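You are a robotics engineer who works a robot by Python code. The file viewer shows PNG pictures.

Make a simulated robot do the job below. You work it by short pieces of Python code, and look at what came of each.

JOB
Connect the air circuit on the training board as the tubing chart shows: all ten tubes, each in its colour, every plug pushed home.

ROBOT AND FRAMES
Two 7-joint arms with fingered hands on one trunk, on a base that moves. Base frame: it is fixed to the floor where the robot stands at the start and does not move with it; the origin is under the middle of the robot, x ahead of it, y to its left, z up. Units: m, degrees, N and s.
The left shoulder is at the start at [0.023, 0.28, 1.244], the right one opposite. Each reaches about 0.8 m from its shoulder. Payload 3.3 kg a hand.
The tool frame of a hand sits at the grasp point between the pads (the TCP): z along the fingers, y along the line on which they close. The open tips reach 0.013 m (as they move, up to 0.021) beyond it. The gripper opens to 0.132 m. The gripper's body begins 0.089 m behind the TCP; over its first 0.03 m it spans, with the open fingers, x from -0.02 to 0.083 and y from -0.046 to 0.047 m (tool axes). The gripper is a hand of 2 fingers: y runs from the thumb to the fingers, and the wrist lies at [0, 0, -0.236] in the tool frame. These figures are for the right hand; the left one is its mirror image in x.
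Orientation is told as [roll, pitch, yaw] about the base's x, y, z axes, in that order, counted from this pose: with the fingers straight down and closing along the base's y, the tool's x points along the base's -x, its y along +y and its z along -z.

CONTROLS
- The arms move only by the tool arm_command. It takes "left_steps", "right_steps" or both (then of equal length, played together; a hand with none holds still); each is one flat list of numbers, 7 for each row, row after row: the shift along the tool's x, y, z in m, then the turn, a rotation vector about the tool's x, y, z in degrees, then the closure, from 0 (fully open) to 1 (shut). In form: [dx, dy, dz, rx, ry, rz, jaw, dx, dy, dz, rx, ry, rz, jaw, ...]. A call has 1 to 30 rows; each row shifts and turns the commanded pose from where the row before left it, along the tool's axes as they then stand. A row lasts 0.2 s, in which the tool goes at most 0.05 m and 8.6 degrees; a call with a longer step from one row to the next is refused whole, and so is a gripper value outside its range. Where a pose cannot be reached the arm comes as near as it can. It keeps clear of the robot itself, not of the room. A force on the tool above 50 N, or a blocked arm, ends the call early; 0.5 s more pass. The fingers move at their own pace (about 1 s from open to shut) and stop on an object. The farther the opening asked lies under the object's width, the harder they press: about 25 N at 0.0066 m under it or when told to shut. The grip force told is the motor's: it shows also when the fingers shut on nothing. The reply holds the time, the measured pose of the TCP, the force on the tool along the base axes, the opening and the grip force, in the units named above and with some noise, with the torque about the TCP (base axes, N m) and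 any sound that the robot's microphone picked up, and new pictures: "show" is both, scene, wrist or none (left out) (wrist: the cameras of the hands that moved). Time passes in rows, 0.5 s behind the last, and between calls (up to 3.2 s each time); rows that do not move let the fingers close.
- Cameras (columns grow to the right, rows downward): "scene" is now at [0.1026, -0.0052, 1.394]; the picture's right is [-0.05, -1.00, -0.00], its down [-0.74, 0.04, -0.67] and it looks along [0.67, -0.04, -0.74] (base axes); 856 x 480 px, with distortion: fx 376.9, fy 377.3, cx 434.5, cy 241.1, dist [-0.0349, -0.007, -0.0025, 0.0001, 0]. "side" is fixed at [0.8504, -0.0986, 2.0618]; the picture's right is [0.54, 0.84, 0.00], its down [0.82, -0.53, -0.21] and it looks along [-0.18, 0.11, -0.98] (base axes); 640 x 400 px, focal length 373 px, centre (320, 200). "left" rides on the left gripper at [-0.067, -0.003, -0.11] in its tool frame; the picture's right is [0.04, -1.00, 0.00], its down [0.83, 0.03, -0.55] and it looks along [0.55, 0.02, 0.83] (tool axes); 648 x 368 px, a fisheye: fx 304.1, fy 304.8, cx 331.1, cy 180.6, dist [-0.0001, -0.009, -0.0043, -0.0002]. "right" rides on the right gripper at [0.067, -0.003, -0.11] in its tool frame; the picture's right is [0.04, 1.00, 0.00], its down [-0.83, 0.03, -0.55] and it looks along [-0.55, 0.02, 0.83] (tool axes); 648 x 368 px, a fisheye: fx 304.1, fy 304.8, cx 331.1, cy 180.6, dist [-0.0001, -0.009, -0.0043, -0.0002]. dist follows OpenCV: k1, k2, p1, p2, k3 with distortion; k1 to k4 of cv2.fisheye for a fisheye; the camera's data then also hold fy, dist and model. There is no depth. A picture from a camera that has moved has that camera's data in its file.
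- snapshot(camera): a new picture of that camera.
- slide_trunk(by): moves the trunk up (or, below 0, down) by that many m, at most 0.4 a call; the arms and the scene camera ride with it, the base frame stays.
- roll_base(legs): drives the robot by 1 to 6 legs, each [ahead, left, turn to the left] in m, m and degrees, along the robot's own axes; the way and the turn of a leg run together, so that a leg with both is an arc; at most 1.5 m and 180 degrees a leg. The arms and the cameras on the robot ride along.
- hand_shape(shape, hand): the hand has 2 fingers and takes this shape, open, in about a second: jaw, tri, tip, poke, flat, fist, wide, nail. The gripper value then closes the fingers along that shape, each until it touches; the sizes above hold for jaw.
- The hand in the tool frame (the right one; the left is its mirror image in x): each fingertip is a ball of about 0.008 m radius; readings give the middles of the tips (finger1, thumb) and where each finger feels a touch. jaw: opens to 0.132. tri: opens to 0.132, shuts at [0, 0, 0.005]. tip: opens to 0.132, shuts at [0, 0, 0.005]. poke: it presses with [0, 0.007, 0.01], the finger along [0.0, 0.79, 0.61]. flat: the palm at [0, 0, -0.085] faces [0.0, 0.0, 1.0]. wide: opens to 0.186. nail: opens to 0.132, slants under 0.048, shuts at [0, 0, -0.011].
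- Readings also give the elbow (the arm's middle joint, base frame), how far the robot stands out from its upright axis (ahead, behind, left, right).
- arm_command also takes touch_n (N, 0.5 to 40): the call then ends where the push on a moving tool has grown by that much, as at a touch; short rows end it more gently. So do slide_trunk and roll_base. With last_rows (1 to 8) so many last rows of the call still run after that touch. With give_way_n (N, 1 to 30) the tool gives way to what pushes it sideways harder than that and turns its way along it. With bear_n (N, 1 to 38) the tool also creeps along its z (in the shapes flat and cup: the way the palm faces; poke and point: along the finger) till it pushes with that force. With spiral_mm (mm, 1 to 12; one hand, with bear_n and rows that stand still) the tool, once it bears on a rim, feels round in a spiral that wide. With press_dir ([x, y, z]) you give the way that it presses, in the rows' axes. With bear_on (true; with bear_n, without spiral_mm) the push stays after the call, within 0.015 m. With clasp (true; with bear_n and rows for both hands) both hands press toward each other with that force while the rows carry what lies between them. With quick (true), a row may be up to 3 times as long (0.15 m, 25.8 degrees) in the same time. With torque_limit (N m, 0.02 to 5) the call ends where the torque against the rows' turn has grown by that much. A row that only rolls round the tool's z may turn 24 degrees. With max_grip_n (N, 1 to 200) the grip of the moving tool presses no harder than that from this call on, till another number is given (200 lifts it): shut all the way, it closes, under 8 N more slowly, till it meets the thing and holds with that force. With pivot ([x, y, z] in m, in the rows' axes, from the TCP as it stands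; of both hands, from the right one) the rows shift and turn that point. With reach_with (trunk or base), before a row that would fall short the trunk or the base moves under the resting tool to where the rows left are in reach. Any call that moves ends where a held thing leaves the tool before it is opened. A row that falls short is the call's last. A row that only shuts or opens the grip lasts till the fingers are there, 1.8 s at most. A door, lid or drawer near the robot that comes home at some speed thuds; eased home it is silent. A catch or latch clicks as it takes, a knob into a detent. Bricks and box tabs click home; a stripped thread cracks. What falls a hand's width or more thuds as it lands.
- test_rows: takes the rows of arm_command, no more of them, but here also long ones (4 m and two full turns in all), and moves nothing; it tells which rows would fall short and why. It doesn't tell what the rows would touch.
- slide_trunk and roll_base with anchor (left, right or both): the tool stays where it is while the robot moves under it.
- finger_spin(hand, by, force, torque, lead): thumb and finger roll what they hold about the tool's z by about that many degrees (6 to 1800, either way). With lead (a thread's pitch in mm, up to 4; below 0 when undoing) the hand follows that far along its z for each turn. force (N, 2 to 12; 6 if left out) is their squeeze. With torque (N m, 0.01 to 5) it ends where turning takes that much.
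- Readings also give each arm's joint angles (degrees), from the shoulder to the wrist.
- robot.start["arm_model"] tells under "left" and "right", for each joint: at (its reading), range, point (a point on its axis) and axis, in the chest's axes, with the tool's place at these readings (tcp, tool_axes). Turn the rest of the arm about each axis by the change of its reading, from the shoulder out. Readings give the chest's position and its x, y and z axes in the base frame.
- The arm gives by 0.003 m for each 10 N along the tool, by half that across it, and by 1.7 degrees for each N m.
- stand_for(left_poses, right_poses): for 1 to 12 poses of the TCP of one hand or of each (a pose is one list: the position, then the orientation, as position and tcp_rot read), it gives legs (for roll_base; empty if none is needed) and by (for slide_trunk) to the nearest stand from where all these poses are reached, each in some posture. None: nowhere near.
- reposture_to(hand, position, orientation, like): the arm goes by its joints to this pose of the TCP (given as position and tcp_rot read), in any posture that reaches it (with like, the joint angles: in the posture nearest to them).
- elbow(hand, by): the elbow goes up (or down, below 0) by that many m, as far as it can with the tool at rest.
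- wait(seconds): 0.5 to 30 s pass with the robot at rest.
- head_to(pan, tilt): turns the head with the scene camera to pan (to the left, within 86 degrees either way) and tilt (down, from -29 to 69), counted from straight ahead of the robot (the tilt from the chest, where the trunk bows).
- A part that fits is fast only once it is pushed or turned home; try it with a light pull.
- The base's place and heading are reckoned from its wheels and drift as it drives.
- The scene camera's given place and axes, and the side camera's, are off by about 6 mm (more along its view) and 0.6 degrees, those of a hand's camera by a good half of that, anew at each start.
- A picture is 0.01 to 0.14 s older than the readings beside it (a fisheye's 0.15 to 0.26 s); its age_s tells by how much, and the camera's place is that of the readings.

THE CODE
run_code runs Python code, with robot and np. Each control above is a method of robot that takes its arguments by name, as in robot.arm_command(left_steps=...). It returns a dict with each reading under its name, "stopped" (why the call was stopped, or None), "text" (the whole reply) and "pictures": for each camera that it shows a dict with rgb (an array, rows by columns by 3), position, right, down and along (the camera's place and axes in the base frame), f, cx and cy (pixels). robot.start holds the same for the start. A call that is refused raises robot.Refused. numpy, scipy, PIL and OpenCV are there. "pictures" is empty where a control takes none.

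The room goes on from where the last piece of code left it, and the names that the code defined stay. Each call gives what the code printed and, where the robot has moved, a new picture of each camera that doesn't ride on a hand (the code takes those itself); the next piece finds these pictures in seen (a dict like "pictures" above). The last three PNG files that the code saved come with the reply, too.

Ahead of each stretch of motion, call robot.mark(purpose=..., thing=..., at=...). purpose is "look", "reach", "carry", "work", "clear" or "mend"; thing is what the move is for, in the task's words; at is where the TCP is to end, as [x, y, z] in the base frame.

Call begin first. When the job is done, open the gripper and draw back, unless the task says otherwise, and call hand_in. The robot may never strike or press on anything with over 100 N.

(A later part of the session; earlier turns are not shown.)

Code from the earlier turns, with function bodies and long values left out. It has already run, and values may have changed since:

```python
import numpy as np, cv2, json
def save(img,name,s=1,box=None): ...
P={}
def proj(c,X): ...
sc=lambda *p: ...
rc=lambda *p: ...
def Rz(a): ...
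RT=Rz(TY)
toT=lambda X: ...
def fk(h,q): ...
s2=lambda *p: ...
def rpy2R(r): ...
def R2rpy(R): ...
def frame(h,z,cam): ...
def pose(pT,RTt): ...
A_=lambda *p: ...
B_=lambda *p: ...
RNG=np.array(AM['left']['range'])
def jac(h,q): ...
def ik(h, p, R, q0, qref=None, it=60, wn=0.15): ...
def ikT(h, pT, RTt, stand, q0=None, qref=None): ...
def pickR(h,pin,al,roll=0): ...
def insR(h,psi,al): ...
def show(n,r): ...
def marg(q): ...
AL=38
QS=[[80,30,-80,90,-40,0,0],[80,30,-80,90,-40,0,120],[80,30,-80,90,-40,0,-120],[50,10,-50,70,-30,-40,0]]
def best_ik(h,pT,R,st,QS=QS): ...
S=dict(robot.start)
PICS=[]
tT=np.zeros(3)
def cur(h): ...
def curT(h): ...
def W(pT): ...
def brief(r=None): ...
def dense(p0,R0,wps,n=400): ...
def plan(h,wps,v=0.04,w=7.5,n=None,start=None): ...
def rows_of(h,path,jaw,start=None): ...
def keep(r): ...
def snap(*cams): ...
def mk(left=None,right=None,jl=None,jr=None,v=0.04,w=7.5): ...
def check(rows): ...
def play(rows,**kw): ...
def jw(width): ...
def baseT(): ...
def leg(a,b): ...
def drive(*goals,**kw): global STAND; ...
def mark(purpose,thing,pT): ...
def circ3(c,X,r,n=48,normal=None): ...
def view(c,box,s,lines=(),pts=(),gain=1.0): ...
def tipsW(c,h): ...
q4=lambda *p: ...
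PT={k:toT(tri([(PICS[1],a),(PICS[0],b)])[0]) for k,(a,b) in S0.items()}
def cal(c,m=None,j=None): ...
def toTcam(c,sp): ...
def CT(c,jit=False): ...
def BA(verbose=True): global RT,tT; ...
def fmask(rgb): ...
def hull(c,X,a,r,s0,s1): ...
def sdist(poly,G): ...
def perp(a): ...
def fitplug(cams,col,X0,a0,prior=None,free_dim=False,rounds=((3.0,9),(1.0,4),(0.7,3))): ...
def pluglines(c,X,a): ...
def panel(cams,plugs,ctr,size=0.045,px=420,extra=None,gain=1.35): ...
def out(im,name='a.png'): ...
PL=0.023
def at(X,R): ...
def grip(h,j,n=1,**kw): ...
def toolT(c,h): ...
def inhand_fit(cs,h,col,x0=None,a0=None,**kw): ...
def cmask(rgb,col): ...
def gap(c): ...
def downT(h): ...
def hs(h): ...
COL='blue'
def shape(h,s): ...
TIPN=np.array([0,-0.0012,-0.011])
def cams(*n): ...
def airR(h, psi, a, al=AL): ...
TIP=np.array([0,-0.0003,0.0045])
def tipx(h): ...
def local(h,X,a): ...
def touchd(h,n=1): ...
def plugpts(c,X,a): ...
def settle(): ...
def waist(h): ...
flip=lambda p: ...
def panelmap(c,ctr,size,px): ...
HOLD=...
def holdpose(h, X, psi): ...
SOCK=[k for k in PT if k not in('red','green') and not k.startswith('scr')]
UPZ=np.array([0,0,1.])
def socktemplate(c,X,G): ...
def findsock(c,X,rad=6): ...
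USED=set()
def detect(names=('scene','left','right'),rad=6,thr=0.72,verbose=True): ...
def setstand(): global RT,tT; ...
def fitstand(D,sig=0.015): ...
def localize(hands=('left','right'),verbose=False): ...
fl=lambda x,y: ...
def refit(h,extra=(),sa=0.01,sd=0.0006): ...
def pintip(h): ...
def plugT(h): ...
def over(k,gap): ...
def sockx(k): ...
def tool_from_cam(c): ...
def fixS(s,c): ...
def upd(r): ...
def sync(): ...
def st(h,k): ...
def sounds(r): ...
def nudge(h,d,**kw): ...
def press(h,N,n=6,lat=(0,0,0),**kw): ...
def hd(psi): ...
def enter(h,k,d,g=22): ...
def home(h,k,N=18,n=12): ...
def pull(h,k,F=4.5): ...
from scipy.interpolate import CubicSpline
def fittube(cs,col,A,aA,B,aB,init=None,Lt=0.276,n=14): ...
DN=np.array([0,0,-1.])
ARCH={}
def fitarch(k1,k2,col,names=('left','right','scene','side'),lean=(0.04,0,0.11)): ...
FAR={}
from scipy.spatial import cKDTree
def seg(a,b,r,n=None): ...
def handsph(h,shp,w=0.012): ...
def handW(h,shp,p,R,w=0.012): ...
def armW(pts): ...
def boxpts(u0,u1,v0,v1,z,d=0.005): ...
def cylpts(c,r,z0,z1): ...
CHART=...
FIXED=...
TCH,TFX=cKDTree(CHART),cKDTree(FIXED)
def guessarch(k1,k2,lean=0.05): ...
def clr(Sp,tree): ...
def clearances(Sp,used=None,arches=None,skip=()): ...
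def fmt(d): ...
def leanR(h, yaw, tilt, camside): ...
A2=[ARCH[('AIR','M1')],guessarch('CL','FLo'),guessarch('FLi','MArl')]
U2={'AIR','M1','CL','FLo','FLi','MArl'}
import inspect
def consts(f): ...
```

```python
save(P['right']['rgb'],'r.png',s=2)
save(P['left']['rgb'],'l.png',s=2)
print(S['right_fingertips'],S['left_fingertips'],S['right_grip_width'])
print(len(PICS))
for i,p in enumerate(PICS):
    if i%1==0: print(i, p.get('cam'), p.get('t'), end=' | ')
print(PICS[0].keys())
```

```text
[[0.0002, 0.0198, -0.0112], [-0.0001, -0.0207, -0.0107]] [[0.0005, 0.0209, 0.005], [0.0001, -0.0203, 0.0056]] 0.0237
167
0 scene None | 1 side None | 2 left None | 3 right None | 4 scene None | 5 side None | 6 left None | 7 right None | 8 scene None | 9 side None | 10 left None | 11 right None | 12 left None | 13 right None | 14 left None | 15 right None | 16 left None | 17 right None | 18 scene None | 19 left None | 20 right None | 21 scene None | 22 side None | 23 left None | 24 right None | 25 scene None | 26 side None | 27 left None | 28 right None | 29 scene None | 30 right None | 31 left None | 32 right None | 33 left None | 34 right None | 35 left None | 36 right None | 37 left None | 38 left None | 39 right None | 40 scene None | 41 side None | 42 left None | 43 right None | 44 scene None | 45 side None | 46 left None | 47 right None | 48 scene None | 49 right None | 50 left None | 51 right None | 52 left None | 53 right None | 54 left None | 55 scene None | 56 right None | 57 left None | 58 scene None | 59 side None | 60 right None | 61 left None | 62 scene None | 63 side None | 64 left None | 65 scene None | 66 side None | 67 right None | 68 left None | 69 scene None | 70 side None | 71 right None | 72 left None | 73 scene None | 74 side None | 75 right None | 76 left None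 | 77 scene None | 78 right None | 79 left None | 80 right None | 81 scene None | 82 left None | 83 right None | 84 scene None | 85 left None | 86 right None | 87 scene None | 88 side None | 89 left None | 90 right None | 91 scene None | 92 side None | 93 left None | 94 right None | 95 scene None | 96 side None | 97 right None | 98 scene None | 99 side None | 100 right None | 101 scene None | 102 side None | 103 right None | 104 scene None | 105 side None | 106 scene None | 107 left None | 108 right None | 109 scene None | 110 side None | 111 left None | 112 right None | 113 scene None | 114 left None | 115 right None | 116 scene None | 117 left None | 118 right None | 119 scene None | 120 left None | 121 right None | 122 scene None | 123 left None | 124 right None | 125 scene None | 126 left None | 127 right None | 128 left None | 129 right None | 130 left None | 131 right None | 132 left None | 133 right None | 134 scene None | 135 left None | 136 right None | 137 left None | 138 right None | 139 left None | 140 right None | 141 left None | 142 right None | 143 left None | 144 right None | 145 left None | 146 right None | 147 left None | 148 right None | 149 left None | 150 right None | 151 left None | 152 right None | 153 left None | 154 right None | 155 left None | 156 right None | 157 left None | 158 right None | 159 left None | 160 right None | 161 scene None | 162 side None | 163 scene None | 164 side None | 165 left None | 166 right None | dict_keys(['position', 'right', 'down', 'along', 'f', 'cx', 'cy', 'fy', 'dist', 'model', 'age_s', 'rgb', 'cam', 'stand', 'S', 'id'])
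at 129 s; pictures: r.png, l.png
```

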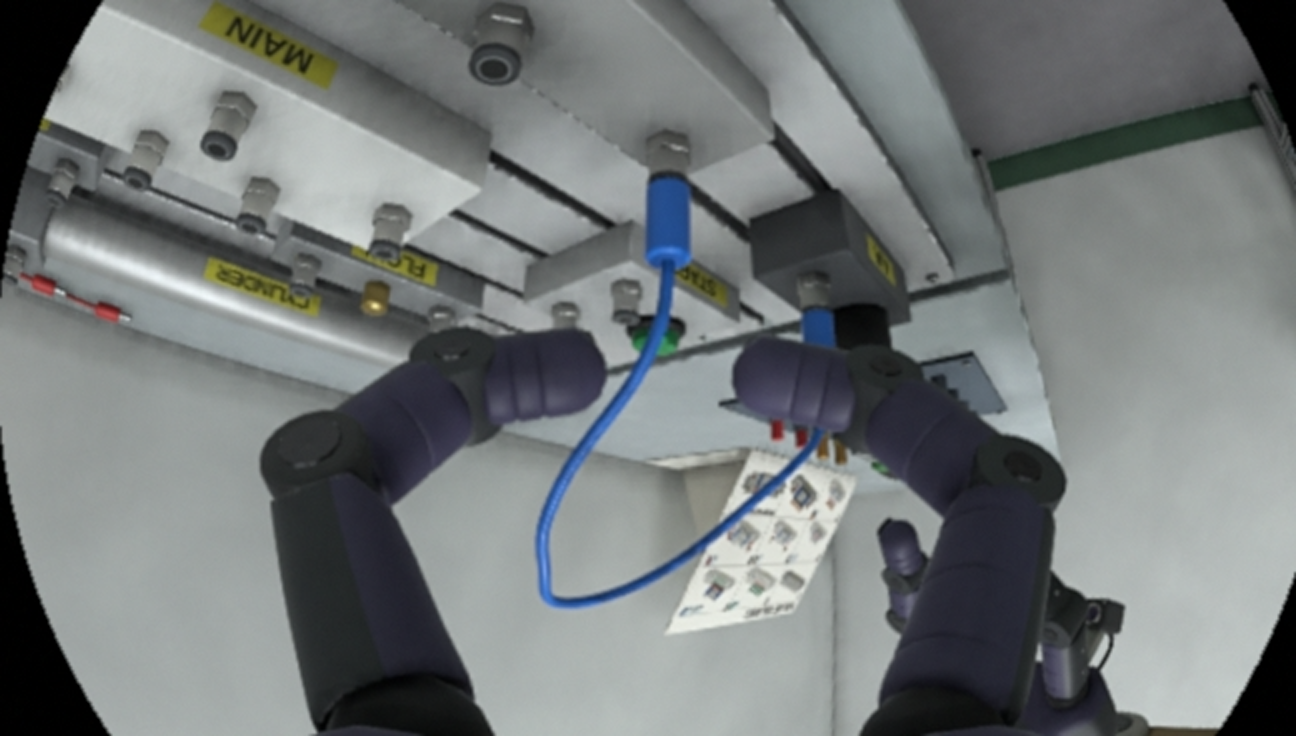

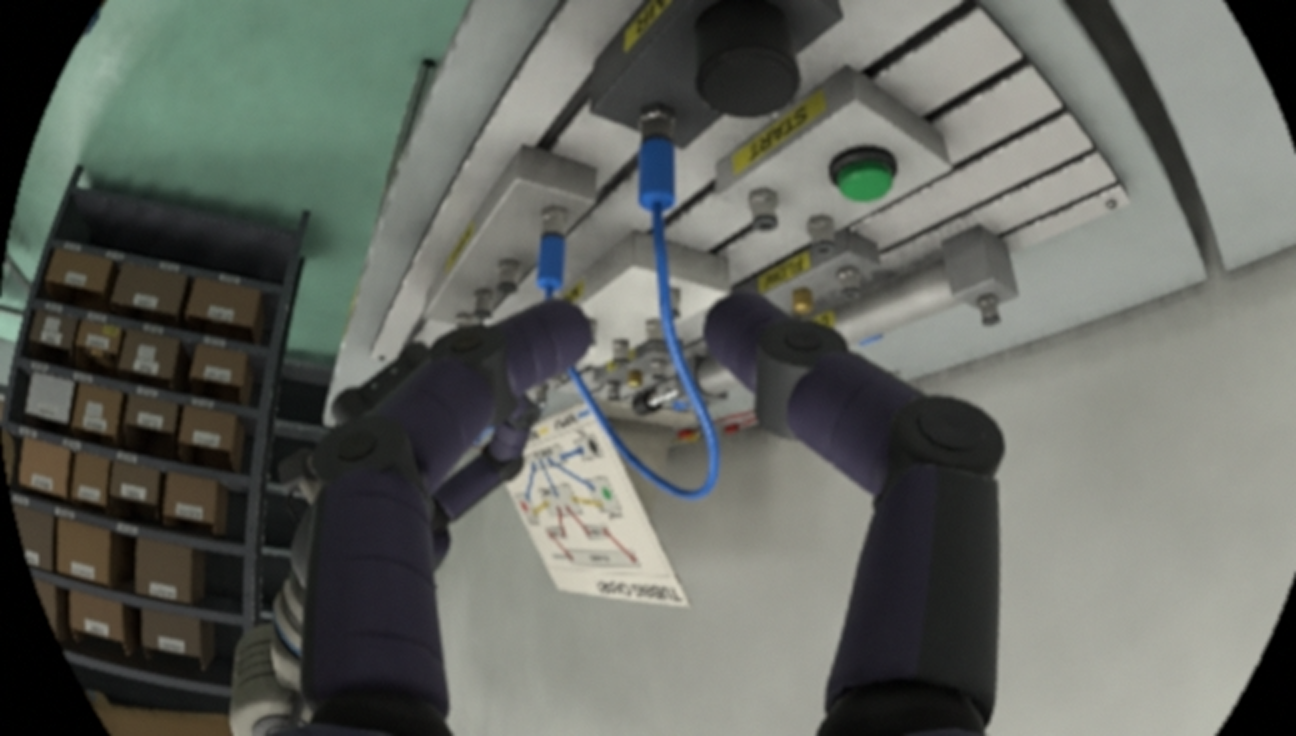

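```python
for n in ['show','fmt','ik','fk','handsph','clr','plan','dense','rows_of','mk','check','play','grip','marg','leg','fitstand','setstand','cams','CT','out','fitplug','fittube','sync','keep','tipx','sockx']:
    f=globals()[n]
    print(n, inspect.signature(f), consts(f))
print(RNG)
print(FAR)
print(S['left_joint angles'],S['right_joint angles'])
print([ (k,v) for k,v in S.items() if 'out' in k or 'chest' in k or 'stand' in k])
r=best_ik('right',np.array([0.9,0.44,0.87]),pickR('right',hd(65),38),(0.22,0.48,30,1.244)); print(r)
```

```text
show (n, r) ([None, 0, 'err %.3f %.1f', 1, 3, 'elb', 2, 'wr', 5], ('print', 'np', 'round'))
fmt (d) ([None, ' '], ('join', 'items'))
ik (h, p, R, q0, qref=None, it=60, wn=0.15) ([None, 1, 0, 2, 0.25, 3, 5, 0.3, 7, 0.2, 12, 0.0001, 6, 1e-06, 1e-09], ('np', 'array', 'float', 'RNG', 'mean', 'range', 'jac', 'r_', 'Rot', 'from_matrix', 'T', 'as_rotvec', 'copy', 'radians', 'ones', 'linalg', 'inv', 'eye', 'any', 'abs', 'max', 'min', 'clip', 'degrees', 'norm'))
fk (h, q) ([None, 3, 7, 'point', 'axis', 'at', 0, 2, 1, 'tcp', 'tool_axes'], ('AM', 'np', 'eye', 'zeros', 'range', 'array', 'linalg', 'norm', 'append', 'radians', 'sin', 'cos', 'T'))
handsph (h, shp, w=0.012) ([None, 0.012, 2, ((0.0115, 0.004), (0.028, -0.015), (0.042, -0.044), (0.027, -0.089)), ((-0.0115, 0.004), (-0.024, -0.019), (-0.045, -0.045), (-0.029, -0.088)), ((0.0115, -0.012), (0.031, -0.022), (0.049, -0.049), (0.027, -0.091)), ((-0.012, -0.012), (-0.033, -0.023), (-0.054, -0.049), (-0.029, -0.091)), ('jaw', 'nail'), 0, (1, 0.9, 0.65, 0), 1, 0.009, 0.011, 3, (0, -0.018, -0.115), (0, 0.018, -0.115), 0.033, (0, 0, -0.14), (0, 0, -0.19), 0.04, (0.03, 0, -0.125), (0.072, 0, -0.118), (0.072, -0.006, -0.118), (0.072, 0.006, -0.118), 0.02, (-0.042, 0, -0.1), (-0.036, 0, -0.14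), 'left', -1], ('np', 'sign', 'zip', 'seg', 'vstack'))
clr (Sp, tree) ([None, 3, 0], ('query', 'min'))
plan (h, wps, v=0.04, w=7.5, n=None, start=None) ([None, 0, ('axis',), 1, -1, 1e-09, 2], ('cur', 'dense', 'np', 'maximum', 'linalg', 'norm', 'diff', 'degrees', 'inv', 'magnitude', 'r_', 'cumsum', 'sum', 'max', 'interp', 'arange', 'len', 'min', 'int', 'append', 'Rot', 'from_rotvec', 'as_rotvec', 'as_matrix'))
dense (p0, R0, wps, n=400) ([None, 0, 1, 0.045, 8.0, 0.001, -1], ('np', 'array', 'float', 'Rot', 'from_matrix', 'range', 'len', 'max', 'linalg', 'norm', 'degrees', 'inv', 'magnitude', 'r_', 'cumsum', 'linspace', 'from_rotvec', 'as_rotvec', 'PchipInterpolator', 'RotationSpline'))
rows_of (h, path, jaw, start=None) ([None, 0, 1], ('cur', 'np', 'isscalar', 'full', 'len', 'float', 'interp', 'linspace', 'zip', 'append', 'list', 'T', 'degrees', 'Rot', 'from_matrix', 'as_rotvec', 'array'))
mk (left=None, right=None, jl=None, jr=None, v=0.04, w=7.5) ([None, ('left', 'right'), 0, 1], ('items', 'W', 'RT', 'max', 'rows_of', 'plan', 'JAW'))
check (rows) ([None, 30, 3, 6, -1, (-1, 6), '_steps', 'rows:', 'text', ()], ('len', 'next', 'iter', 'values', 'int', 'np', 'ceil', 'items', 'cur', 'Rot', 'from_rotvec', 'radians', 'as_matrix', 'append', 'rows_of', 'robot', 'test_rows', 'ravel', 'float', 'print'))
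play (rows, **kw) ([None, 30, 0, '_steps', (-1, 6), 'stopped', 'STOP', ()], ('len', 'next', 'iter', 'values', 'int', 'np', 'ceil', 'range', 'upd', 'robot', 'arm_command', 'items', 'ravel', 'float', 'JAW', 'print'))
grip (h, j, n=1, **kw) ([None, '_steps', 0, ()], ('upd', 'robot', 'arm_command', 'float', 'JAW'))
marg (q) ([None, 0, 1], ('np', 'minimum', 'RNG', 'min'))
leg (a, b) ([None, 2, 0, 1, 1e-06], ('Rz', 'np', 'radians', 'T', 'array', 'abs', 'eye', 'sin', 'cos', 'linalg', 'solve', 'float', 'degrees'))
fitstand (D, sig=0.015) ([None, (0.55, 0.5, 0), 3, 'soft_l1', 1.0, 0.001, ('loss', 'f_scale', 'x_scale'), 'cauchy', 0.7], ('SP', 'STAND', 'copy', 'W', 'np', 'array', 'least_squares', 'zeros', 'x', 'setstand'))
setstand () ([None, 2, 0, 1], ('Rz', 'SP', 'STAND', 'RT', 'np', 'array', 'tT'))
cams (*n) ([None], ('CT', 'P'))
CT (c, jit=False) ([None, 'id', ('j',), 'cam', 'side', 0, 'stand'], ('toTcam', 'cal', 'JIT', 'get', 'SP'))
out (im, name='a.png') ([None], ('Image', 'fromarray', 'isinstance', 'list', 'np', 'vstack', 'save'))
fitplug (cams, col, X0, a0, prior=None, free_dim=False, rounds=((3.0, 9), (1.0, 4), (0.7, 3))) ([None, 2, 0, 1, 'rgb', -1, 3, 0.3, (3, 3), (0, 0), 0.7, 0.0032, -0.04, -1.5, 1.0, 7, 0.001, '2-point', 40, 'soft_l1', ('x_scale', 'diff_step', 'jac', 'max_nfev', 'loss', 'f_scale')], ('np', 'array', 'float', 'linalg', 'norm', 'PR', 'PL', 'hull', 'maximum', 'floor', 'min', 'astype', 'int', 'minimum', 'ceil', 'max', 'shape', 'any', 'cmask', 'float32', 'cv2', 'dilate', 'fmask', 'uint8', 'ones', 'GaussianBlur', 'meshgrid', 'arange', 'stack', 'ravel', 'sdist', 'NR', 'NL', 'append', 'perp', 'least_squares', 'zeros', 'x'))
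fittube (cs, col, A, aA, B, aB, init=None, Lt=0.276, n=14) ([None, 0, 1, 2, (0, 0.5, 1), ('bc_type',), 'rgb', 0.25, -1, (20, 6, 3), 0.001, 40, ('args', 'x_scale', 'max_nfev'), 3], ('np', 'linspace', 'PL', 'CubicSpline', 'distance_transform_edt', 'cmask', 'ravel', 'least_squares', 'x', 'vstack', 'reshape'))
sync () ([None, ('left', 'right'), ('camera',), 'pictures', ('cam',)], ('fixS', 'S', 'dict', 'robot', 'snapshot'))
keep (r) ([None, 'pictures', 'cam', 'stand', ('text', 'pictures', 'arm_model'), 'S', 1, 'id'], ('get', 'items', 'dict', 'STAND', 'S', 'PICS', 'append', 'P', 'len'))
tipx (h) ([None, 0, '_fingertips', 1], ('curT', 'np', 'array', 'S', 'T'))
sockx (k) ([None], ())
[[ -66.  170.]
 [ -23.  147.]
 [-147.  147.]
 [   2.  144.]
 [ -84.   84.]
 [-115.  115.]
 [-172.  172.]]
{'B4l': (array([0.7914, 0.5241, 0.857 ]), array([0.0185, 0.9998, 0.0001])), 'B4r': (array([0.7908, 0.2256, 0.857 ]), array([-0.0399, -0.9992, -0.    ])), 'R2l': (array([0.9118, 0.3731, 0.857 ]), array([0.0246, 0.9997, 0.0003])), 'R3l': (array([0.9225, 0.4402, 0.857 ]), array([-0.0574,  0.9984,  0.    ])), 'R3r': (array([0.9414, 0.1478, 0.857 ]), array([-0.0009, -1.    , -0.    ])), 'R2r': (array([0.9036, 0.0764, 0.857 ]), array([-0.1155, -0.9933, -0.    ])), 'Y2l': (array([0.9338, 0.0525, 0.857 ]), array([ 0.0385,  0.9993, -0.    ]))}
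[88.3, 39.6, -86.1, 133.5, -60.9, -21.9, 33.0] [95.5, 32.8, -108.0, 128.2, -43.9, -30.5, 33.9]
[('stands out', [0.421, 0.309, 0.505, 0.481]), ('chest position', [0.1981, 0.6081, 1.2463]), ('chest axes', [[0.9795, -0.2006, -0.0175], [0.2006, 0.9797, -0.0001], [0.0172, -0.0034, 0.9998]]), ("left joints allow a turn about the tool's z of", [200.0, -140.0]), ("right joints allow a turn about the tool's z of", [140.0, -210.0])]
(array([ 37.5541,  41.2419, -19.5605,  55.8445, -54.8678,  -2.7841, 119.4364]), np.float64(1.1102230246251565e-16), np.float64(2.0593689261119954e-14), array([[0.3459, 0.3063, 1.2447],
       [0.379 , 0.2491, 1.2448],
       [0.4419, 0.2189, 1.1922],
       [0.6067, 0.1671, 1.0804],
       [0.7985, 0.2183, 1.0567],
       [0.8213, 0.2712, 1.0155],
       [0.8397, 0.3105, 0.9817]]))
at 129 s; pictures: none, as the robot has not moved
```

```python
def atS(h,X,R,shp):
    return np.array(X,float)-R@(TIPN if shp=='nail' else TIP)
def evalp(h,X,R,stn,shp='nail',used=(),arches=(),w=0.026,QS_=None,skip=()):
    p=atS(h,X,R,shp)
    r=best_ik(h,p,R,stn) if QS_ is None else best_ik(h,p,R,stn,QS_)
    ch=clearances(handW(h,shp,p,R,w),list(used),list(arches),skip)
    ca=clearances(armW(r[3]),list(used),list(arches),skip)
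    return r,ch,ca
print(TIP,TIPN)
X=FAR['R3l'][0]+[0,0,0.002]
A1=[ARCH[('AIR','M1')]]
for al in (38,45):
  for yaw in (50,60,70):
    R=pickR('right',hd(yaw),al)
    for stn in [(0.22,0.48,25,1.244),(0.22,0.48,45,1.244),(0.22,0.55,35,1.244)]:
        r,ch,ca=evalp('right',X,R,stn,used=['AIR','M1'],arches=A1)
        print(al,yaw,stn,'err %.3f'%r[1],np.round(r[0]).astype(int),'elb',r[3][3].round(2),'| hand',fmt(ch),'| arm',fmt(ca))
```

```text
[ 0.     -0.0003  0.0045] [ 0.     -0.0012 -0.011 ]
38 50 (0.22, 0.48, 25, 1.244) err 0.000 [ 40  24  -6  48 -45 -21 108] elb [0.58 0.21 1.05] | hand wall 28 chart 129 board 95 plugs 109 tubes 385 | arm wall 114 chart 5 board 65 plugs 94 tubes 320
38 50 (0.22, 0.48, 45, 1.244) err 0.000 [  1  40  20  81 -47 -19 128] elb [0.59 0.18 1.03] | hand wall 28 chart 129 board 95 plugs 109 tubes 385 | arm wall 114 chart 2 board 72 plugs 94 tubes 319
38 50 (0.22, 0.55, 35, 1.244) err 0.000 [ 15  42   7  67 -50 -13 122] elb [0.58 0.22 1.05] | hand wall 28 chart 129 board 95 plugs 109 tubes 385 | arm wall 114 chart 8 board 72 plugs 91 tubes 292
38 60 (0.22, 0.48, 25, 1.244) err 0.000 [ 48  14  38  27 -46 -46  57] elb [0.59 0.25 1.07] | hand wall 18 chart 125 board 113 plugs 129 tubes 394 | arm wall 88 chart 1 board 47 plugs 106 tubes 289
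38 60 (0.22, 0.48, 45, 1.244) err 0.000 [  5  50   8  72 -48  -4 128] elb [0.62 0.17 1.06] | hand wall 18 chart 125 board 113 plugs 129 tubes 394 | arm wall 88 chart -7 board 91 plugs 122 tubes 326
38 60 (0.22, 0.55, 35, 1.244) err 0.000 [ 26  50 -11  54 -52   4 119] elb [0.61 0.21 1.08] | hand wall 18 chart 125 board 113 plugs 129 tubes 394 | arm wall 88 chart -1 board 91 plugs 122 tubes 299
38 70 (0.22, 0.48, 25, 1.244) err 0.000 [ 61  13  70  12   0 -62  -8] elb [0.62 0.26 1.12] | hand wall 9 chart 128 board 114 plugs 142 tubes 399 | arm wall 60 chart 32 board 82 plugs 115 tubes 302
38 70 (0.22, 0.48, 45, 1.244) err 0.000 [ 16  57  -8  59 -50  12 122] elb [0.65 0.18 1.09] | hand wall 9 chart 128 board 114 plugs 142 tubes 399 | arm wall 60 chart -6 board 114 plugs 149 tubes 328
38 70 (0.22, 0.55, 35, 1.244) err 0.000 [ 47  52 -45  33 -52  28 114] elb [0.65 0.25 1.13] | hand wall 9 chart 128 board 114 plugs 142 tubes 399 | arm wall 60 chart 12 board 114 plugs 149 tubes 296
45 50 (0.22, 0.48, 25, 1.244) err 0.000 [ 44  23  -7  44 -48 -30 108] elb [0.59 0.22 1.07] | hand wall 26 chart 139 board 112 plugs 120 tubes 384 | arm wall 102 chart 16 board 88 plugs 107 tubes 313
45 50 (0.22, 0.48, 45, 1.244) err 0.000 [  8  39  22  79 -57 -30 129] elb [0.61 0.2  1.03] | hand wall 26 chart 139 board 112 plugs 120 tubes 384 | arm wall 102 chart 12 board 72 plugs 89 tubes 312
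45 50 (0.22, 0.55, 35, 1.244) err 0.000 [ 21  43   5  65 -57 -21 125] elb [0.6  0.23 1.06] | hand wall 26 chart 139 board 112 plugs 120 tubes 384 | arm wall 102 chart 18 board 89 plugs 97 tubes 289
45 60 (0.22, 0.48, 25, 1.244) err 0.000 [ 50  13  33  30 -43 -52  61] elb [0.6  0.26 1.08] | hand wall 17 chart 135 board 115 plugs 134 tubes 393 | arm wall 79 chart 16 board 69 plugs 110 tubes 284
45 60 (0.22, 0.48, 45, 1.244) err 0.000 [ 11  51   6  71 -55 -11 131] elb [0.64 0.18 1.07] | hand wall 17 chart 135 board 115 plugs 134 tubes 393 | arm wall 79 chart 7 board 112 plugs 130 tubes 325
45 60 (0.22, 0.55, 35, 1.244) err 0.000 [ 32  51 -15  54 -56  -2 122] elb [0.62 0.22 1.1 ] | hand wall 17 chart 135 board 115 plugs 134 tubes 393 | arm wall 79 chart 13 board 112 plugs 130 tubes 298
45 70 (0.22, 0.48, 25, 1.244) err 0.000 [ 60  10  59  19  -3 -65   3] elb [0.62 0.28 1.11] | hand wall 8 chart 137 board 115 plugs 144 tubes 397 | arm wall 54 chart 48 board 94 plugs 115 tubes 282
45 70 (0.22, 0.48, 45, 1.244) err 0.000 [ 21  58 -13  60 -54   5 126] elb [0.66 0.18 1.11] | hand wall 8 chart 137 board 115 plugs 144 tubes 397 | arm wall 54 chart 8 board 131 plugs 154 tubes 328
45 70 (0.22, 0.55, 35, 1.244) err 0.000 [ 51  52 -47  36 -56  20 117] elb [0.66 0.25 1.14] | hand wall 8 chart 137 board 115 plugs 144 tubes 397 | arm wall 54 chart 25 board 131 plugs 154 tubes 297
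at 129 s; pictures: none, as the robot has not moved
```

```python
def leanP(h,yaw,al,cs):
    pin=hd(yaw); z=np.cos(np.radians(al))*pin+np.sin(np.radians(al))*np.array([0,0,-1.])
    return frame(h,z,cs*(np.sin(np.radians(al))*pin+np.cos(np.radians(al))*np.array([0,0,1.])))
print(np.allclose(leanP('right',60,38,1),pickR('right',hd(60),38)))
for al in (55,65):
  for yaw in (55,62):
   for cs in (1,-1):
    R=leanP('right',yaw,al,cs)
    for stn in [(0.22,0.48,30,1.244),(0.22,0.48,42,1.244)]:
        r,ch,ca=evalp('right',X,R,stn,used=['AIR','M1'],arches=A1,w=0.024)
        print(al,yaw,cs,stn[2],'err %.3f'%r[1],np.round(r[0]).astype(int),'elb',r[3][3].round(2),'| hand wall %.0f'%(ch['wall']*1000),'| arm',fmt(ca))
```

```text
True
55 55 1 30 err 0.000 [ 44  14  29  47 -46 -64  79] elb [0.6  0.28 1.06] | hand wall 19 | arm wall 74 chart 41 board 91 plugs 85 tubes 260
55 55 1 42 err 0.000 [ 27  45   2  65 -65 -30 133] elb [0.65 0.21 1.07] | hand wall 19 | arm wall 74 chart 32 board 106 plugs 130 tubes 322
55 55 -1 30 err 0.000 [ 68  42 -80  50 -42   3 -21] elb [0.66 0.21 1.16] | hand wall 17 | arm wall 76 chart 62 board 132 plugs 135 tubes 359
55 55 -1 42 err 0.000 [ 56  67 -75  75 -36  -2 -11] elb [0.68 0.18 1.17] | hand wall 17 | arm wall 76 chart 50 board 132 plugs 135 tubes 341
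55 62 1 30 err 0.000 [ 48  17  30  37 -47 -63  71] elb [0.62 0.27 1.08] | hand wall 13 | arm wall 60 chart 35 board 100 plugs 108 tubes 275
55 62 1 42 err 0.000 [ 33  51 -13  60 -63 -17 132] elb [0.66 0.2  1.1 ] | hand wall 13 | arm wall 60 chart 32 board 132 plugs 149 tubes 330
55 62 -1 30 err 0.000 [ 70  39 -83  41 -44  12 -30] elb [0.66 0.22 1.16] | hand wall 11 | arm wall 62 chart 60 board 141 plugs 147 tubes 353
55 62 -1 42 err 0.000 [ 58  66 -76  69 -37   5 -19] elb [0.69 0.18 1.17] | hand wall 11 | arm wall 62 chart 46 board 141 plugs 147 tubes 341
65 55 1 30 err 0.000 [ 50  14  22  40 -37 -71  76] elb [0.62 0.29 1.08] | hand wall 15 | arm wall 54 chart 72 board 118 plugs 113 tubes 260
65 55 1 42 err 0.000 [ 41  45 -11  54 -72 -34 138] elb [0.68 0.24 1.1 ] | hand wall 15 | arm wall 54 chart 60 board 128 plugs 155 tubes 318
65 55 -1 30 err 0.000 [ 77  29 -93  30 -51  12 -21] elb [0.66 0.28 1.18] | hand wall 13 | arm wall 56 chart 108 board 159 plugs 157 tubes 322
65 55 -1 42 err 0.000 [ 67  60 -80  65 -50  -1 -11] elb [0.7  0.22 1.18] | hand wall 13 | arm wall 56 chart 75 board 159 plugs 157 tubes 338
65 62 1 30 err 0.000 [ 54  16  23  32 -36 -70  66] elb [0.63 0.29 1.1 ] | hand wall 10 | arm wall 44 chart 68 board 126 plugs 132 tubes 270
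65 62 1 42 err 0.000 [ 48  50 -28  50 -70 -20 136] elb [0.69 0.24 1.13] | hand wall 10 | arm wall 44 chart 61 board 153 plugs 167 tubes 325
65 62 -1 30 err 0.000 [  79   26 -108   25  -46   26  -20] elb [0.66 0.29 1.18] | hand wall 8 | arm wall 46 chart 113 board 166 plugs 165 tubes 310
65 62 -1 42 err 0.000 [ 68  59 -82  61 -51   4 -20] elb [0.7  0.22 1.18] | hand wall 8 | arm wall 46 chart 74 board 166 plugs 165 tubes 337
at 129 s; pictures: none, as the robot has not moved
```

```python
last=None
for p in PICS[100:161]:
    s=p['S']
    if last is not None and abs(s['time']-last)<0.01: continue
    last=s['time']
    o='%d t%.1f st%d'%(p['id'],s['time'],p['stand'])
    for h in ('left','right'):
        key=[k for k in s if k.startswith(h) and ('position' in k or 'tcp_rot' in k)]
        pos=np.array(s[h+'_position']) if h+'_position' in s else None
        R=rpy2R(s[h+'_tcp_rot'])
        o+=' | %s p%s z%s x%s w%.3f'%(h[0],(RT.T@(pos-tT)).round(3),(RT.T@R[:,2]).round(2),(RT.T@R[:,0]).round(1),s[h+'_grip_width'])
    print(o)
print([k for k in S])
```

```text
100 t74.9 st1 | l p[0.514 0.144 1.125] z[ 0.23 -0.61 -0.75] x[ 0.2 -0.7  0.7] w0.012 | r p[0.507 0.101 0.91 ] z[ 0.62  0.61 -0.49] x[-0.2 -0.5 -0.9] w0.022
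103 t76.2 st1 | l p[0.514 0.144 1.125] z[ 0.23 -0.61 -0.75] x[ 0.2 -0.7  0.7] w0.012 | r p[0.507 0.101 0.91 ] z[ 0.62  0.61 -0.49] x[-0.2 -0.5 -0.9] w0.010
106 t82.3 st2 | l p[0.451 0.702 0.977] z[ 0.35 -0.51 -0.79] x[ 0.4 -0.6  0.6] w0.012 | r p[0.458 0.597 0.966] z[ 0.39  0.47 -0.79] x[-0.5 -0.6 -0.6] w0.009
107 t83.5 st2 | l p[0.451 0.702 0.975] z[ 0.35 -0.51 -0.78] x[ 0.4 -0.6  0.6] w0.012 | r p[0.459 0.599 0.967] z[ 0.39  0.46 -0.79] x[-0.5 -0.6 -0.6] w0.009
111 t85.5 st2 | l p[0.452 0.696 0.968] z[ 0.33 -0.51 -0.79] x[ 0.5 -0.6  0.6] w0.012 | r p[0.459 0.602 0.92 ] z[ 0.39  0.48 -0.79] x[-0.5 -0.6 -0.6] w0.009
117 t88.2 st2 | l p[0.452 0.696 0.968] z[ 0.33 -0.51 -0.79] x[ 0.5 -0.6  0.6] w0.012 | r p[0.457 0.605 0.915] z[ 0.39  0.48 -0.79] x[-0.5 -0.6 -0.6] w0.008
120 t89.8 st2 | l p[0.451 0.695 0.968] z[ 0.33 -0.51 -0.79] x[ 0.5 -0.6  0.6] w0.012 | r p[0.459 0.604 0.908] z[ 0.4   0.48 -0.78] x[-0.5 -0.6 -0.6] w0.008
123 t91.6 st2 | l p[0.452 0.696 0.968] z[ 0.33 -0.51 -0.79] x[ 0.5 -0.6  0.6] w0.012 | r p[0.458 0.604 0.904] z[ 0.4   0.48 -0.78] x[-0.5 -0.6 -0.6] w0.009
126 t93.0 st2 | l p[0.452 0.696 0.968] z[ 0.33 -0.51 -0.79] x[ 0.5 -0.6  0.6] w0.011 | r p[0.458 0.603 0.903] z[ 0.4   0.48 -0.78] x[-0.5 -0.6 -0.6] w0.010
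128 t95.4 st2 | l p[0.452 0.696 0.968] z[ 0.33 -0.51 -0.79] x[ 0.5 -0.6  0.6] w0.011 | r p[0.458 0.604 0.903] z[ 0.39  0.48 -0.79] x[-0.5 -0.6 -0.6] w0.009
130 t97.7 st2 | l p[0.452 0.696 0.968] z[ 0.33 -0.51 -0.79] x[ 0.5 -0.6  0.6] w0.011 | r p[0.458 0.603 0.906] z[ 0.39  0.48 -0.79] x[-0.5 -0.6 -0.6] w0.007
132 t101.0 st2 | l p[0.449 0.697 0.94 ] z[ 0.33 -0.51 -0.79] x[ 0.5 -0.6  0.6] w0.011 | r p[0.438 0.578 0.959] z[ 0.39  0.48 -0.79] x[-0.5 -0.6 -0.6] w0.024
135 t103.5 st2 | l p[0.45  0.696 0.933] z[ 0.33 -0.51 -0.79] x[ 0.5 -0.6  0.6] w0.011 | r p[0.438 0.578 0.959] z[ 0.39  0.48 -0.79] x[-0.5 -0.6 -0.6] w0.024
137 t106.0 st2 | l p[0.451 0.695 0.923] z[ 0.34 -0.52 -0.78] x[ 0.5 -0.6  0.6] w0.012 | r p[0.438 0.578 0.96 ] z[ 0.39  0.48 -0.79] x[-0.5 -0.6 -0.6] w0.024
139 t108.4 st2 | l p[0.451 0.695 0.928] z[ 0.34 -0.52 -0.79] x[ 0.5 -0.6  0.6] w0.011 | r p[0.438 0.578 0.96 ] z[ 0.39  0.48 -0.79] x[-0.5 -0.6 -0.6] w0.024
141 t110.6 st2 | l p[0.453 0.695 0.922] z[ 0.34 -0.53 -0.78] x[ 0.5 -0.6  0.6] w0.012 | r p[0.438 0.578 0.96 ] z[ 0.39  0.48 -0.79] x[-0.5 -0.6 -0.6] w0.024
143 t112.0 st2 | l p[0.452 0.696 0.923] z[ 0.34 -0.52 -0.79] x[ 0.5 -0.6  0.6] w0.012 | r p[0.438 0.577 0.96 ] z[ 0.39  0.48 -0.79] x[-0.5 -0.6 -0.6] w0.024
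145 t113.4 st2 | l p[0.451 0.697 0.924] z[ 0.34 -0.52 -0.79] x[ 0.5 -0.6  0.6] w0.012 | r p[0.438 0.577 0.959] z[ 0.39  0.48 -0.79] x[-0.5 -0.6 -0.6] w0.024
147 t114.7 st2 | l p[0.451 0.696 0.924] z[ 0.34 -0.52 -0.79] x[ 0.5 -0.6  0.6] w0.012 | r p[0.438 0.578 0.959] z[ 0.39  0.48 -0.79] x[-0.5 -0.6 -0.6] w0.024
149 t117.3 st2 | l p[0.452 0.696 0.942] z[ 0.34 -0.52 -0.79] x[ 0.5 -0.6  0.6] w0.011 | r p[0.438 0.578 0.959] z[ 0.39  0.48 -0.79] x[-0.5 -0.6 -0.6] w0.024
151 t120.0 st2 | l p[0.45  0.696 0.933] z[ 0.34 -0.52 -0.79] x[ 0.5 -0.6  0.6] w0.011 | r p[0.438 0.578 0.959] z[ 0.39  0.48 -0.79] x[-0.5 -0.6 -0.6] w0.024
153 t122.7 st2 | l p[0.452 0.696 0.923] z[ 0.34 -0.52 -0.78] x[ 0.5 -0.6  0.6] w0.012 | r p[0.438 0.578 0.96 ] z[ 0.39  0.48 -0.79] x[-0.5 -0.6 -0.6] w0.024
155 t124.1 st2 | l p[0.451 0.696 0.923] z[ 0.34 -0.52 -0.79] x[ 0.5 -0.6  0.6] w0.012 | r p[0.438 0.577 0.96 ] z[ 0.39  0.48 -0.79] x[-0.5 -0.6 -0.6] w0.024
157 t124.8 st2 | l p[0.45  0.696 0.924] z[ 0.34 -0.52 -0.79] x[ 0.5 -0.6  0.6] w0.011 | r p[0.438 0.577 0.959] z[ 0.39  0.48 -0.79] x[-0.5 -0.6 -0.6] w0.024
159 t129.1 st2 | l p[0.421 0.737 1.002] z[ 0.34 -0.52 -0.79] x[ 0.5 -0.6  0.6] w0.024 | r p[0.438 0.578 0.959] z[ 0.39  0.48 -0.79] x[-0.5 -0.6 -0.6] w0.024
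['stopped', 'text', 'time', 'left_position', 'left_tcp_rot', 'left_contact_force', 'left_torque', 'left_grip_width', 'left_finger_force', 'left_shape', 'left_fingertips', 'left_joint angles', 'left_elbow', 'right_position', 'right_tcp_rot', 'right_contact_force', 'right_torque', 'right_grip_width', 'right_finger_force', 'right_shape', 'right_fingertips', 'right_joint angles', 'right_elbow', 'trunk travel left (down, up)', 'robot x, y, heading', 'stands out', 'chest position', 'chest axes', 'head pan, tilt', 'pictures', 'arm_model', "left joints allow a turn about the tool's z of", "right joints allow a turn about the tool's z of", 'stopped in row 6 (right hand)', 'stopped in row 15 (right hand)', 'stopped in row 7 (right hand)', 'stopped in row 5 (right hand)', 'heard', 'stopped in row 7 (left hand)', 'stopped in row 2 (left hand)', 'stopped in row 9 (left hand)', 'left_mean force', 'right_mean force']
at 129 s; pictures: none, as the robot has not moved
```

```python
last=None
for p in PICS[60:106]:
    s=p['S']
    if last is not None and abs(s['time']-last)<0.01: continue
    last=s['time']
    o='%d t%.1f st%d'%(p['id'],s['time'],p['stand'])
    for h in ('left','right'):
        pos=np.array(s[h+'_position'])
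        R=rpy2R(s[h+'_tcp_rot'])
        o+=' | %s p%s z%s w%.3f'%(h[0],(RT.T@(pos-tT)).round(3),(RT.T@R[:,2]).round(2),s[h+'_grip_width'])
    print(o)
out([np.hstack([PICS[i]['rgb'] for i in ids_]) for ids_ in ((73,84),(87,98))])
```

```text
60 t50.5 st1 | l p[0.5   0.324 1.   ] z[ 0.2  -0.58 -0.79] w0.044 | r p[0.468 0.022 1.165] z[ 0.19  0.32 -0.93] w0.008
68 t54.8 st1 | l p[0.516 0.08  0.931] z[ 0.29 -0.59 -0.75] w0.030 | r p[0.468 0.02  1.165] z[ 0.19  0.32 -0.93] w0.008
72 t55.9 st1 | l p[0.528 0.047 0.934] z[ 0.28 -0.59 -0.76] w0.022 | r p[0.468 0.02  1.165] z[ 0.19  0.32 -0.93] w0.008
76 t57.3 st1 | l p[0.528 0.048 0.934] z[ 0.28 -0.59 -0.75] w0.010 | r p[0.468 0.02  1.165] z[ 0.19  0.32 -0.93] w0.008
79 t61.2 st1 | l p[0.526 0.052 0.934] z[ 0.29 -0.59 -0.75] w0.021 | r p[0.468 0.02  1.165] z[ 0.19  0.32 -0.93] w0.008
82 t62.3 st1 | l p[0.526 0.052 0.934] z[ 0.29 -0.59 -0.75] w0.012 | r p[0.468 0.02  1.165] z[ 0.19  0.32 -0.93] w0.008
85 t66.7 st1 | l p[0.512 0.145 1.125] z[ 0.23 -0.61 -0.75] w0.012 | r p[0.526 0.061 0.934] z[ 0.3   0.54 -0.79] w0.008
89 t69.9 st1 | l p[0.512 0.145 1.125] z[ 0.23 -0.61 -0.75] w0.012 | r p[0.526 0.061 0.934] z[ 0.3   0.54 -0.79] w0.032
97 t73.2 st1 | l p[0.514 0.144 1.125] z[ 0.23 -0.61 -0.75] w0.012 | r p[0.492 0.082 0.9  ] z[ 0.62  0.6  -0.5 ] w0.026
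100 t74.9 st1 | l p[0.514 0.144 1.125] z[ 0.23 -0.61 -0.75] w0.012 | r p[0.507 0.101 0.91 ] z[ 0.62  0.61 -0.49] w0.022
103 t76.2 st1 | l p[0.514 0.144 1.125] z[ 0.23 -0.61 -0.75] w0.012 | r p[0.507 0.101 0.91 ] z[ 0.62  0.61 -0.49] w0.010
at 129 s; pictures: a.png
```

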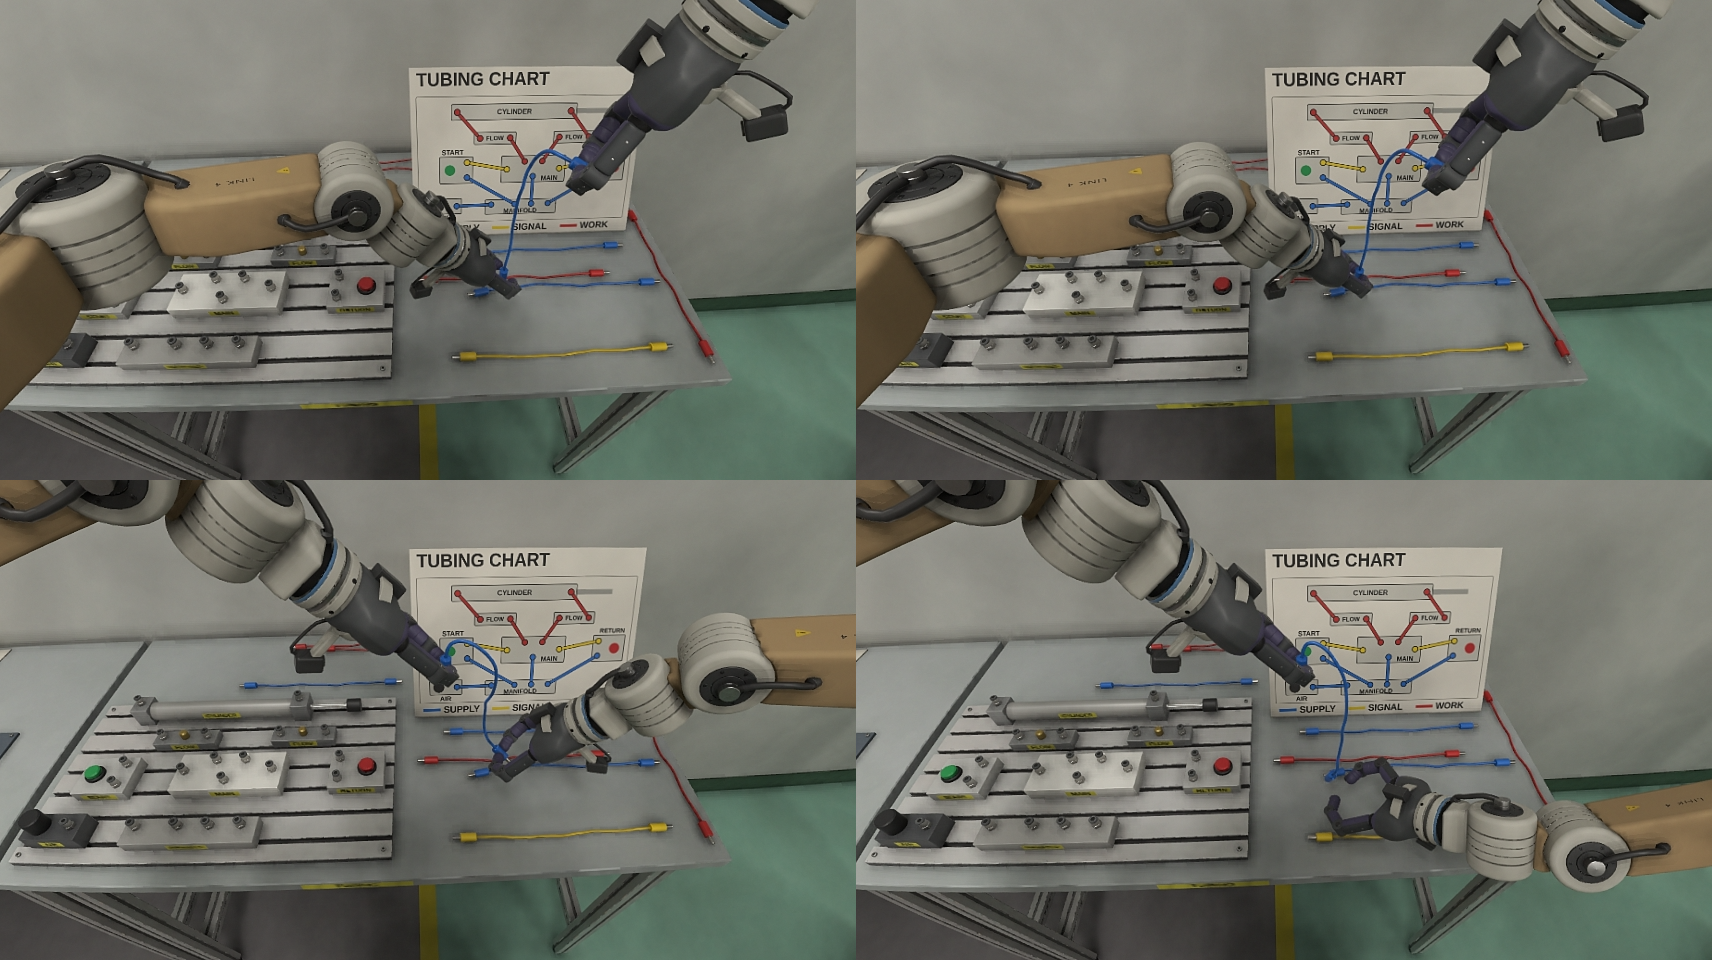

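```python
def scan(h,X,R,stn,shp='nail',used=(),arches=(),j3s=range(-120,61,20),j7=(130,),verbose=True):
    p=atS(h,X,R,shp); res=[]
    for j3 in j3s:
      for j7_ in j7:
        q0=[50-0.3*j3,40,j3,60,-55,0,j7_]
        r=ikT(h,p,R,stn,q0=q0,qref=q0)
        if r[1]<0.001:
            ca=clearances(armW(r[3]),list(used),list(arches))
            res.append((r,ca))
    return res
for nm in ('R3l','R2l'):
  X=FAR[nm][0]+[0,0,0.002]
  for stn in [(0.22,0.50,35,1.244),(0.22,0.50,45,1.30),(0.21,0.54,45,1.244),(0.21,0.54,55,1.30)]:
    R=leanP('right',60,45,1)
    print(nm,stn)
    for r,ca in scan('right',X,R,stn,used=['AIR','M1'],arches=A1,j3s=(-120,-80,-40,0,40)):
        print('   ',np.round(r[0]).astype(int),'marg %.0f'%marg(r[0]),'elb',r[3][3].round(2),'chart %.0f board %.0f'%(ca['chart']*1e3,ca['board']*1e3))
```

```text
R3l (0.22, 0.5, 35, 1.244)
    [ 58  59 -80  64 -24  11 159] marg 13 elb [0.65 0.17 1.15] chart 25 board 112
    [ 46  56 -55  62 -36   6 147] marg 25 elb [0.64 0.18 1.13] chart 22 board 112
    [ 38  50 -32  58 -48  -1 133] marg 36 elb [0.64 0.19 1.1 ] chart 14 board 112
    [ 34  44 -12  54 -57 -11 121] marg 27 elb [0.63 0.2  1.08] chart 7 board 112
    [ 33  37   5  51 -62 -23 110] marg 22 elb [0.62 0.22 1.07] chart 1 board 104
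R3l (0.22, 0.5, 45, 1.3)
    [ 42  69 -84  67  -3  13 167] marg 5 elb [0.68 0.19 1.21] chart 26 board 112
    [ 25  66 -53  66 -17  11 154] marg 18 elb [0.67 0.19 1.18] chart 26 board 112
    [ 12  57 -17  62 -37   4 134] marg 38 elb [0.64 0.19 1.14] chart 20 board 112
    [ 11  48   2  58 -49  -4 120] marg 35 elb [0.63 0.21 1.12] chart 12 board 112
    [ 13  42  17  55 -57 -14 109] marg 27 elb [0.62 0.23 1.1 ] chart 6 board 112
R3l (0.21, 0.54, 45, 1.244)
    [ 58  80 -99  74  -3  17 171] marg 1 elb [0.67 0.2  1.2 ] chart 29 board 112
    [ 37  79 -71  74 -11  16 165] marg 7 elb [0.66 0.2  1.19] chart 30 board 112
    [  4  63  -2  68 -47   5 135] marg 37 elb [0.63 0.2  1.11] chart 20 board 112
    [  6  55  12  64 -58  -4 124] marg 26 elb [0.62 0.22 1.09] chart 12 board 112
    [  9  49  22  61 -65 -12 117] marg 19 elb [0.62 0.23 1.07] chart 6 board 105
R3l (0.21, 0.54, 55, 1.3)
    [-12  80 -43  69  11  19 172] marg 0 elb [0.69 0.24 1.23] chart 31 board 112
    [-12  80 -43  69  11  19 172] marg 0 elb [0.69 0.24 1.23] chart 31 board 112
    [-19  53  25  62 -47   7 122] marg 37 elb [0.63 0.23 1.14] chart 22 board 112
    [-15  50  32  60 -54   2 115] marg 30 elb [0.63 0.24 1.12] chart 17 board 112
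    [-11  46  39  57 -60  -4 108] marg 24 elb [0.62 0.26 1.11] chart 12 board 112
R2l (0.22, 0.5, 35, 1.244)
    [ 57  69 -87  69 -17  17 160] marg 12 elb [0.64 0.13 1.17] chart -32 board 106
    [ 41  66 -57  66 -31  14 149] marg 23 elb [0.63 0.13 1.15] chart -36 board 106
    [ 29  59 -27  62 -48   6 133] marg 36 elb [0.62 0.14 1.11] chart -45 board 106
    [ 26  51  -7  57 -59  -4 121] marg 25 elb [0.61 0.16 1.09] chart -56 board 106
    [ 26  45   8  54 -67 -15 111] marg 17 elb [0.61 0.18 1.07] chart -59 board 106
R2l (0.22, 0.5, 45, 1.3)
    [ 39  76 -92  68   8  19 171] marg 1 elb [0.67 0.17 1.22] chart -32 board 106
    [ 19  75 -61  68  -4  19 161] marg 11 elb [0.66 0.16 1.21] chart -31 board 106
    [ -2  59  -3  62 -40  10 129] marg 43 elb [0.63 0.16 1.15] chart -40 board 106
    [  0  52  11  58 -52   2 117] marg 32 elb [0.62 0.17 1.13] chart -49 board 106
    [  4  47  23  55 -60  -6 107] marg 24 elb [0.61 0.19 1.11] chart -57 board 106
R2l (0.21, 0.54, 45, 1.244)
    [  58   86 -108   73    6   24  172] marg 0 elb [0.65 0.18 1.21] chart -27 board 106
    [ 40  86 -88  73   3  24 170] marg 2 elb [0.65 0.18 1.21] chart -26 board 106
    [ -8  61  18  63 -56   8 124] marg 28 elb [0.61 0.18 1.11] chart -44 board 106
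    [ -5  57  24  61 -62   2 118] marg 22 elb [0.61 0.19 1.1 ] chart -49 board 106
    [ -1  54  29  58 -68  -3 113] marg 16 elb [0.61 0.2  1.08] chart -55 board 106
R2l (0.21, 0.54, 55, 1.3)
    [-27  54  34  55 -52  15 114] marg 32 elb [0.62 0.21 1.15] chart -36 board 106
    [-23  52  38  53 -57  11 109] marg 27 elb [0.62 0.22 1.14] chart -41 board 106
    [-20  50  43  50 -63   6 104] marg 21 elb [0.62 0.23 1.13] chart -46 board 106
at 129 s; pictures: none, as the robot has not moved
```

```python
PSI=list(range(-120,121,15))
print('psi      ',' '.join('%4d'%p for p in PSI))
for k in SOCK:
    if k in USED: continue
    for shp in ('nail','jaw'):
        row=[]
        for psi in PSI:
            h='left' if psi<0 else 'right'
            R=insR(h,psi,38); Xp=PT[k]+[0,0,PL/2]
            c=clearances(handW(h,shp,atS(h,Xp,R,shp),R,0.022),[j for j in SOCK if j!=k],[],(k,))
            row.append(c['plugs']*1e3)
        print('%-4s %-4s'%(k,shp),' '.join('%4.0f'%x for x in row))
```

```text
psi       -120 -105  -90  -75  -60  -45  -30  -15    0   15   30   45   60   75   90  105  120
M2   nail   17   24   19   28   22   12    2    1   -4   -9   -6    6   17   15   13   18   16
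M2   jaw    21   28   19   28   21   12    9   10    7    0   -2    1    9   18   22   21   11
M3   nail    4    4    5   13   17    5   -6   -9   -4   -9   -6    6   17   28   15    4    4
M3   jaw    11   18   19   18    9    1   -2    0    2    0   -2    1    9   18   26   18   11
M4   nail   16   18   13   15   17    6   -6   -9   -4    4   14   22   27   32   24   24   16
M4   jaw    11   21   22   18    9    1   -2    0    2   10   19   23   27   31   35   29   21
STb  nail   -6   -9   -8    1   11   17   19   18   26   22   12    8   11    1   -8   -9   -6
STb  jaw    -7   -5    2    9   13   16   20   25   29   22   16   16   13    9    2   -5   -7
STy  nail   10    0   -9   -9   -6    4    7   -4    3   15    5    4   -6   -9   -9    0    9
STy  jaw    12    6   -3  -10   -9   -1    8    9   15   17    8   -1   -9  -10   -3    6   12
MAb  nail   -3    6   -6   -9   -5    4    7   16   27   16    7    4   -5   -9   -5    5   -4
MAb  jaw     8    1   -3   -0    7   15   19   23   26   23   19   14    7   -0   -2    2    7
MAyl nail   17   10   12   10   23   25   12   12    6    4   -6   -8    1   13   10   10   16
MAyl jaw    26   25   27   25   26   29   27   26   20   15    7    2    2    8   17   25   17
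MAyr nail   16   10   10   13    1   -8   -6    4    8   17   27   29   23   10   12   10   17
MAyr jaw    18   25   17    8    2    2    7   15   19   26   30   34   35   25   27   25   26
MArl nail    1   13   14    5   -4   -9   -7    1   -8   -9   -6    6   18    6   -5  -10   -5
MArl jaw     1    9   19   11    2   -4   -5    1   -2    1   -2    2   10    2   -5   -5    1
REb  nail   -6   -9   -8    1   11   17   21   25   29   25   21   17   11    1   -8   -9   -6
REb  jaw    -7   -5    2    9   13   16   21   25   29   25   20   16   13    9    2   -5   -7
REy  nail    9    0   -9   -9   -6    4   15   24   28   24   15    4   -6   -9   -9    0   10
REy  jaw    12    6   -3  -10   -9   -1    8   18   21   18    8   -1   -9  -10   -3    6   12
FLo  nail   14    3    1   10   14   26    6    2   14   10    2   -4   -2    4   24   28   29
FLo  jaw    23   14    9   11   20   30   20   17   21   12    9   11    7   12   38   39   29
FLi  nail    7   12   17    7    0    5    1    8   17   11   -5    0   -3   12    4    1   11
FLi  jaw     3    9   29   17   12   16    9   10   18   20    8   12   12   13    8   13   19
FRi  nail    2    1    4   12   -3    0   -5   11   17    8    0    5    0    4   -7   -3    5
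FRi  jaw    12   13    8   13   12   12    8   20   18   10    9   16   12   14    1   -2    5
FRo  nail   14   17   12    4   -2   -4    2    9   16    2    6   27   20   10    1    3   14
FRo  jaw    24   17   12   12    7   11    9   12   22   17   21   30   20   11    9   14   23
CL   nail   72   68   58   49   42   37   33   34   25   22   31   34   34   36   37   33   34
CL   jaw    72   68   64   57   50   45   41   41   36   34   42   49   41   43   42   41   43
CR   nail   25   21   20   24   32   30   21   24   24   34   25   21   20   24   30   30   31
CR   jaw    33   28   27   28   33   39   30   32   32   34   29   27   28   32   39   38   40
MArr nail   -5  -10   -5    6   18    6   -6   -9   -8    1   -7   -9   -4    5   15   13    1
MArr jaw     1   -5   -5    2   10    2   -2    1    2    1   -5   -4    2   11   19    8    1
at 129 s; pictures: none, as the robot has not moved
```

```python
print(S['trunk travel left (down, up)'], baseT())
cs=CT(P['side'])
b=baseT()
def sq(hx,hy,z,b=b,ox=0):
    R=Rz(np.radians(b[2])); return np.array([R@np.array([x*hx+ox,y*hy,0])+[b[0],b[1],z] for x,y in ((1,1),(1,-1),(-1,-1),(-1,1),(1,1))])
ls=[sq(.09,.09,.83),sq(.27,.27,.25)]
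try:
    im=view(cs,(290,0,490,150),6,lines=[proj(cs,l) for l in ls],gain=1.3)
except Exception as e:
    print(e); im=view(cs,(290,0,490,150),6,lines=ls,gain=1.3)
out(im)
```

```text
[-0.529, 0.232] (np.float64(0.058929556857922574), np.float64(0.6543554192671527), np.float64(0.1317208869216273))
at 129 s; pictures: a.png
```

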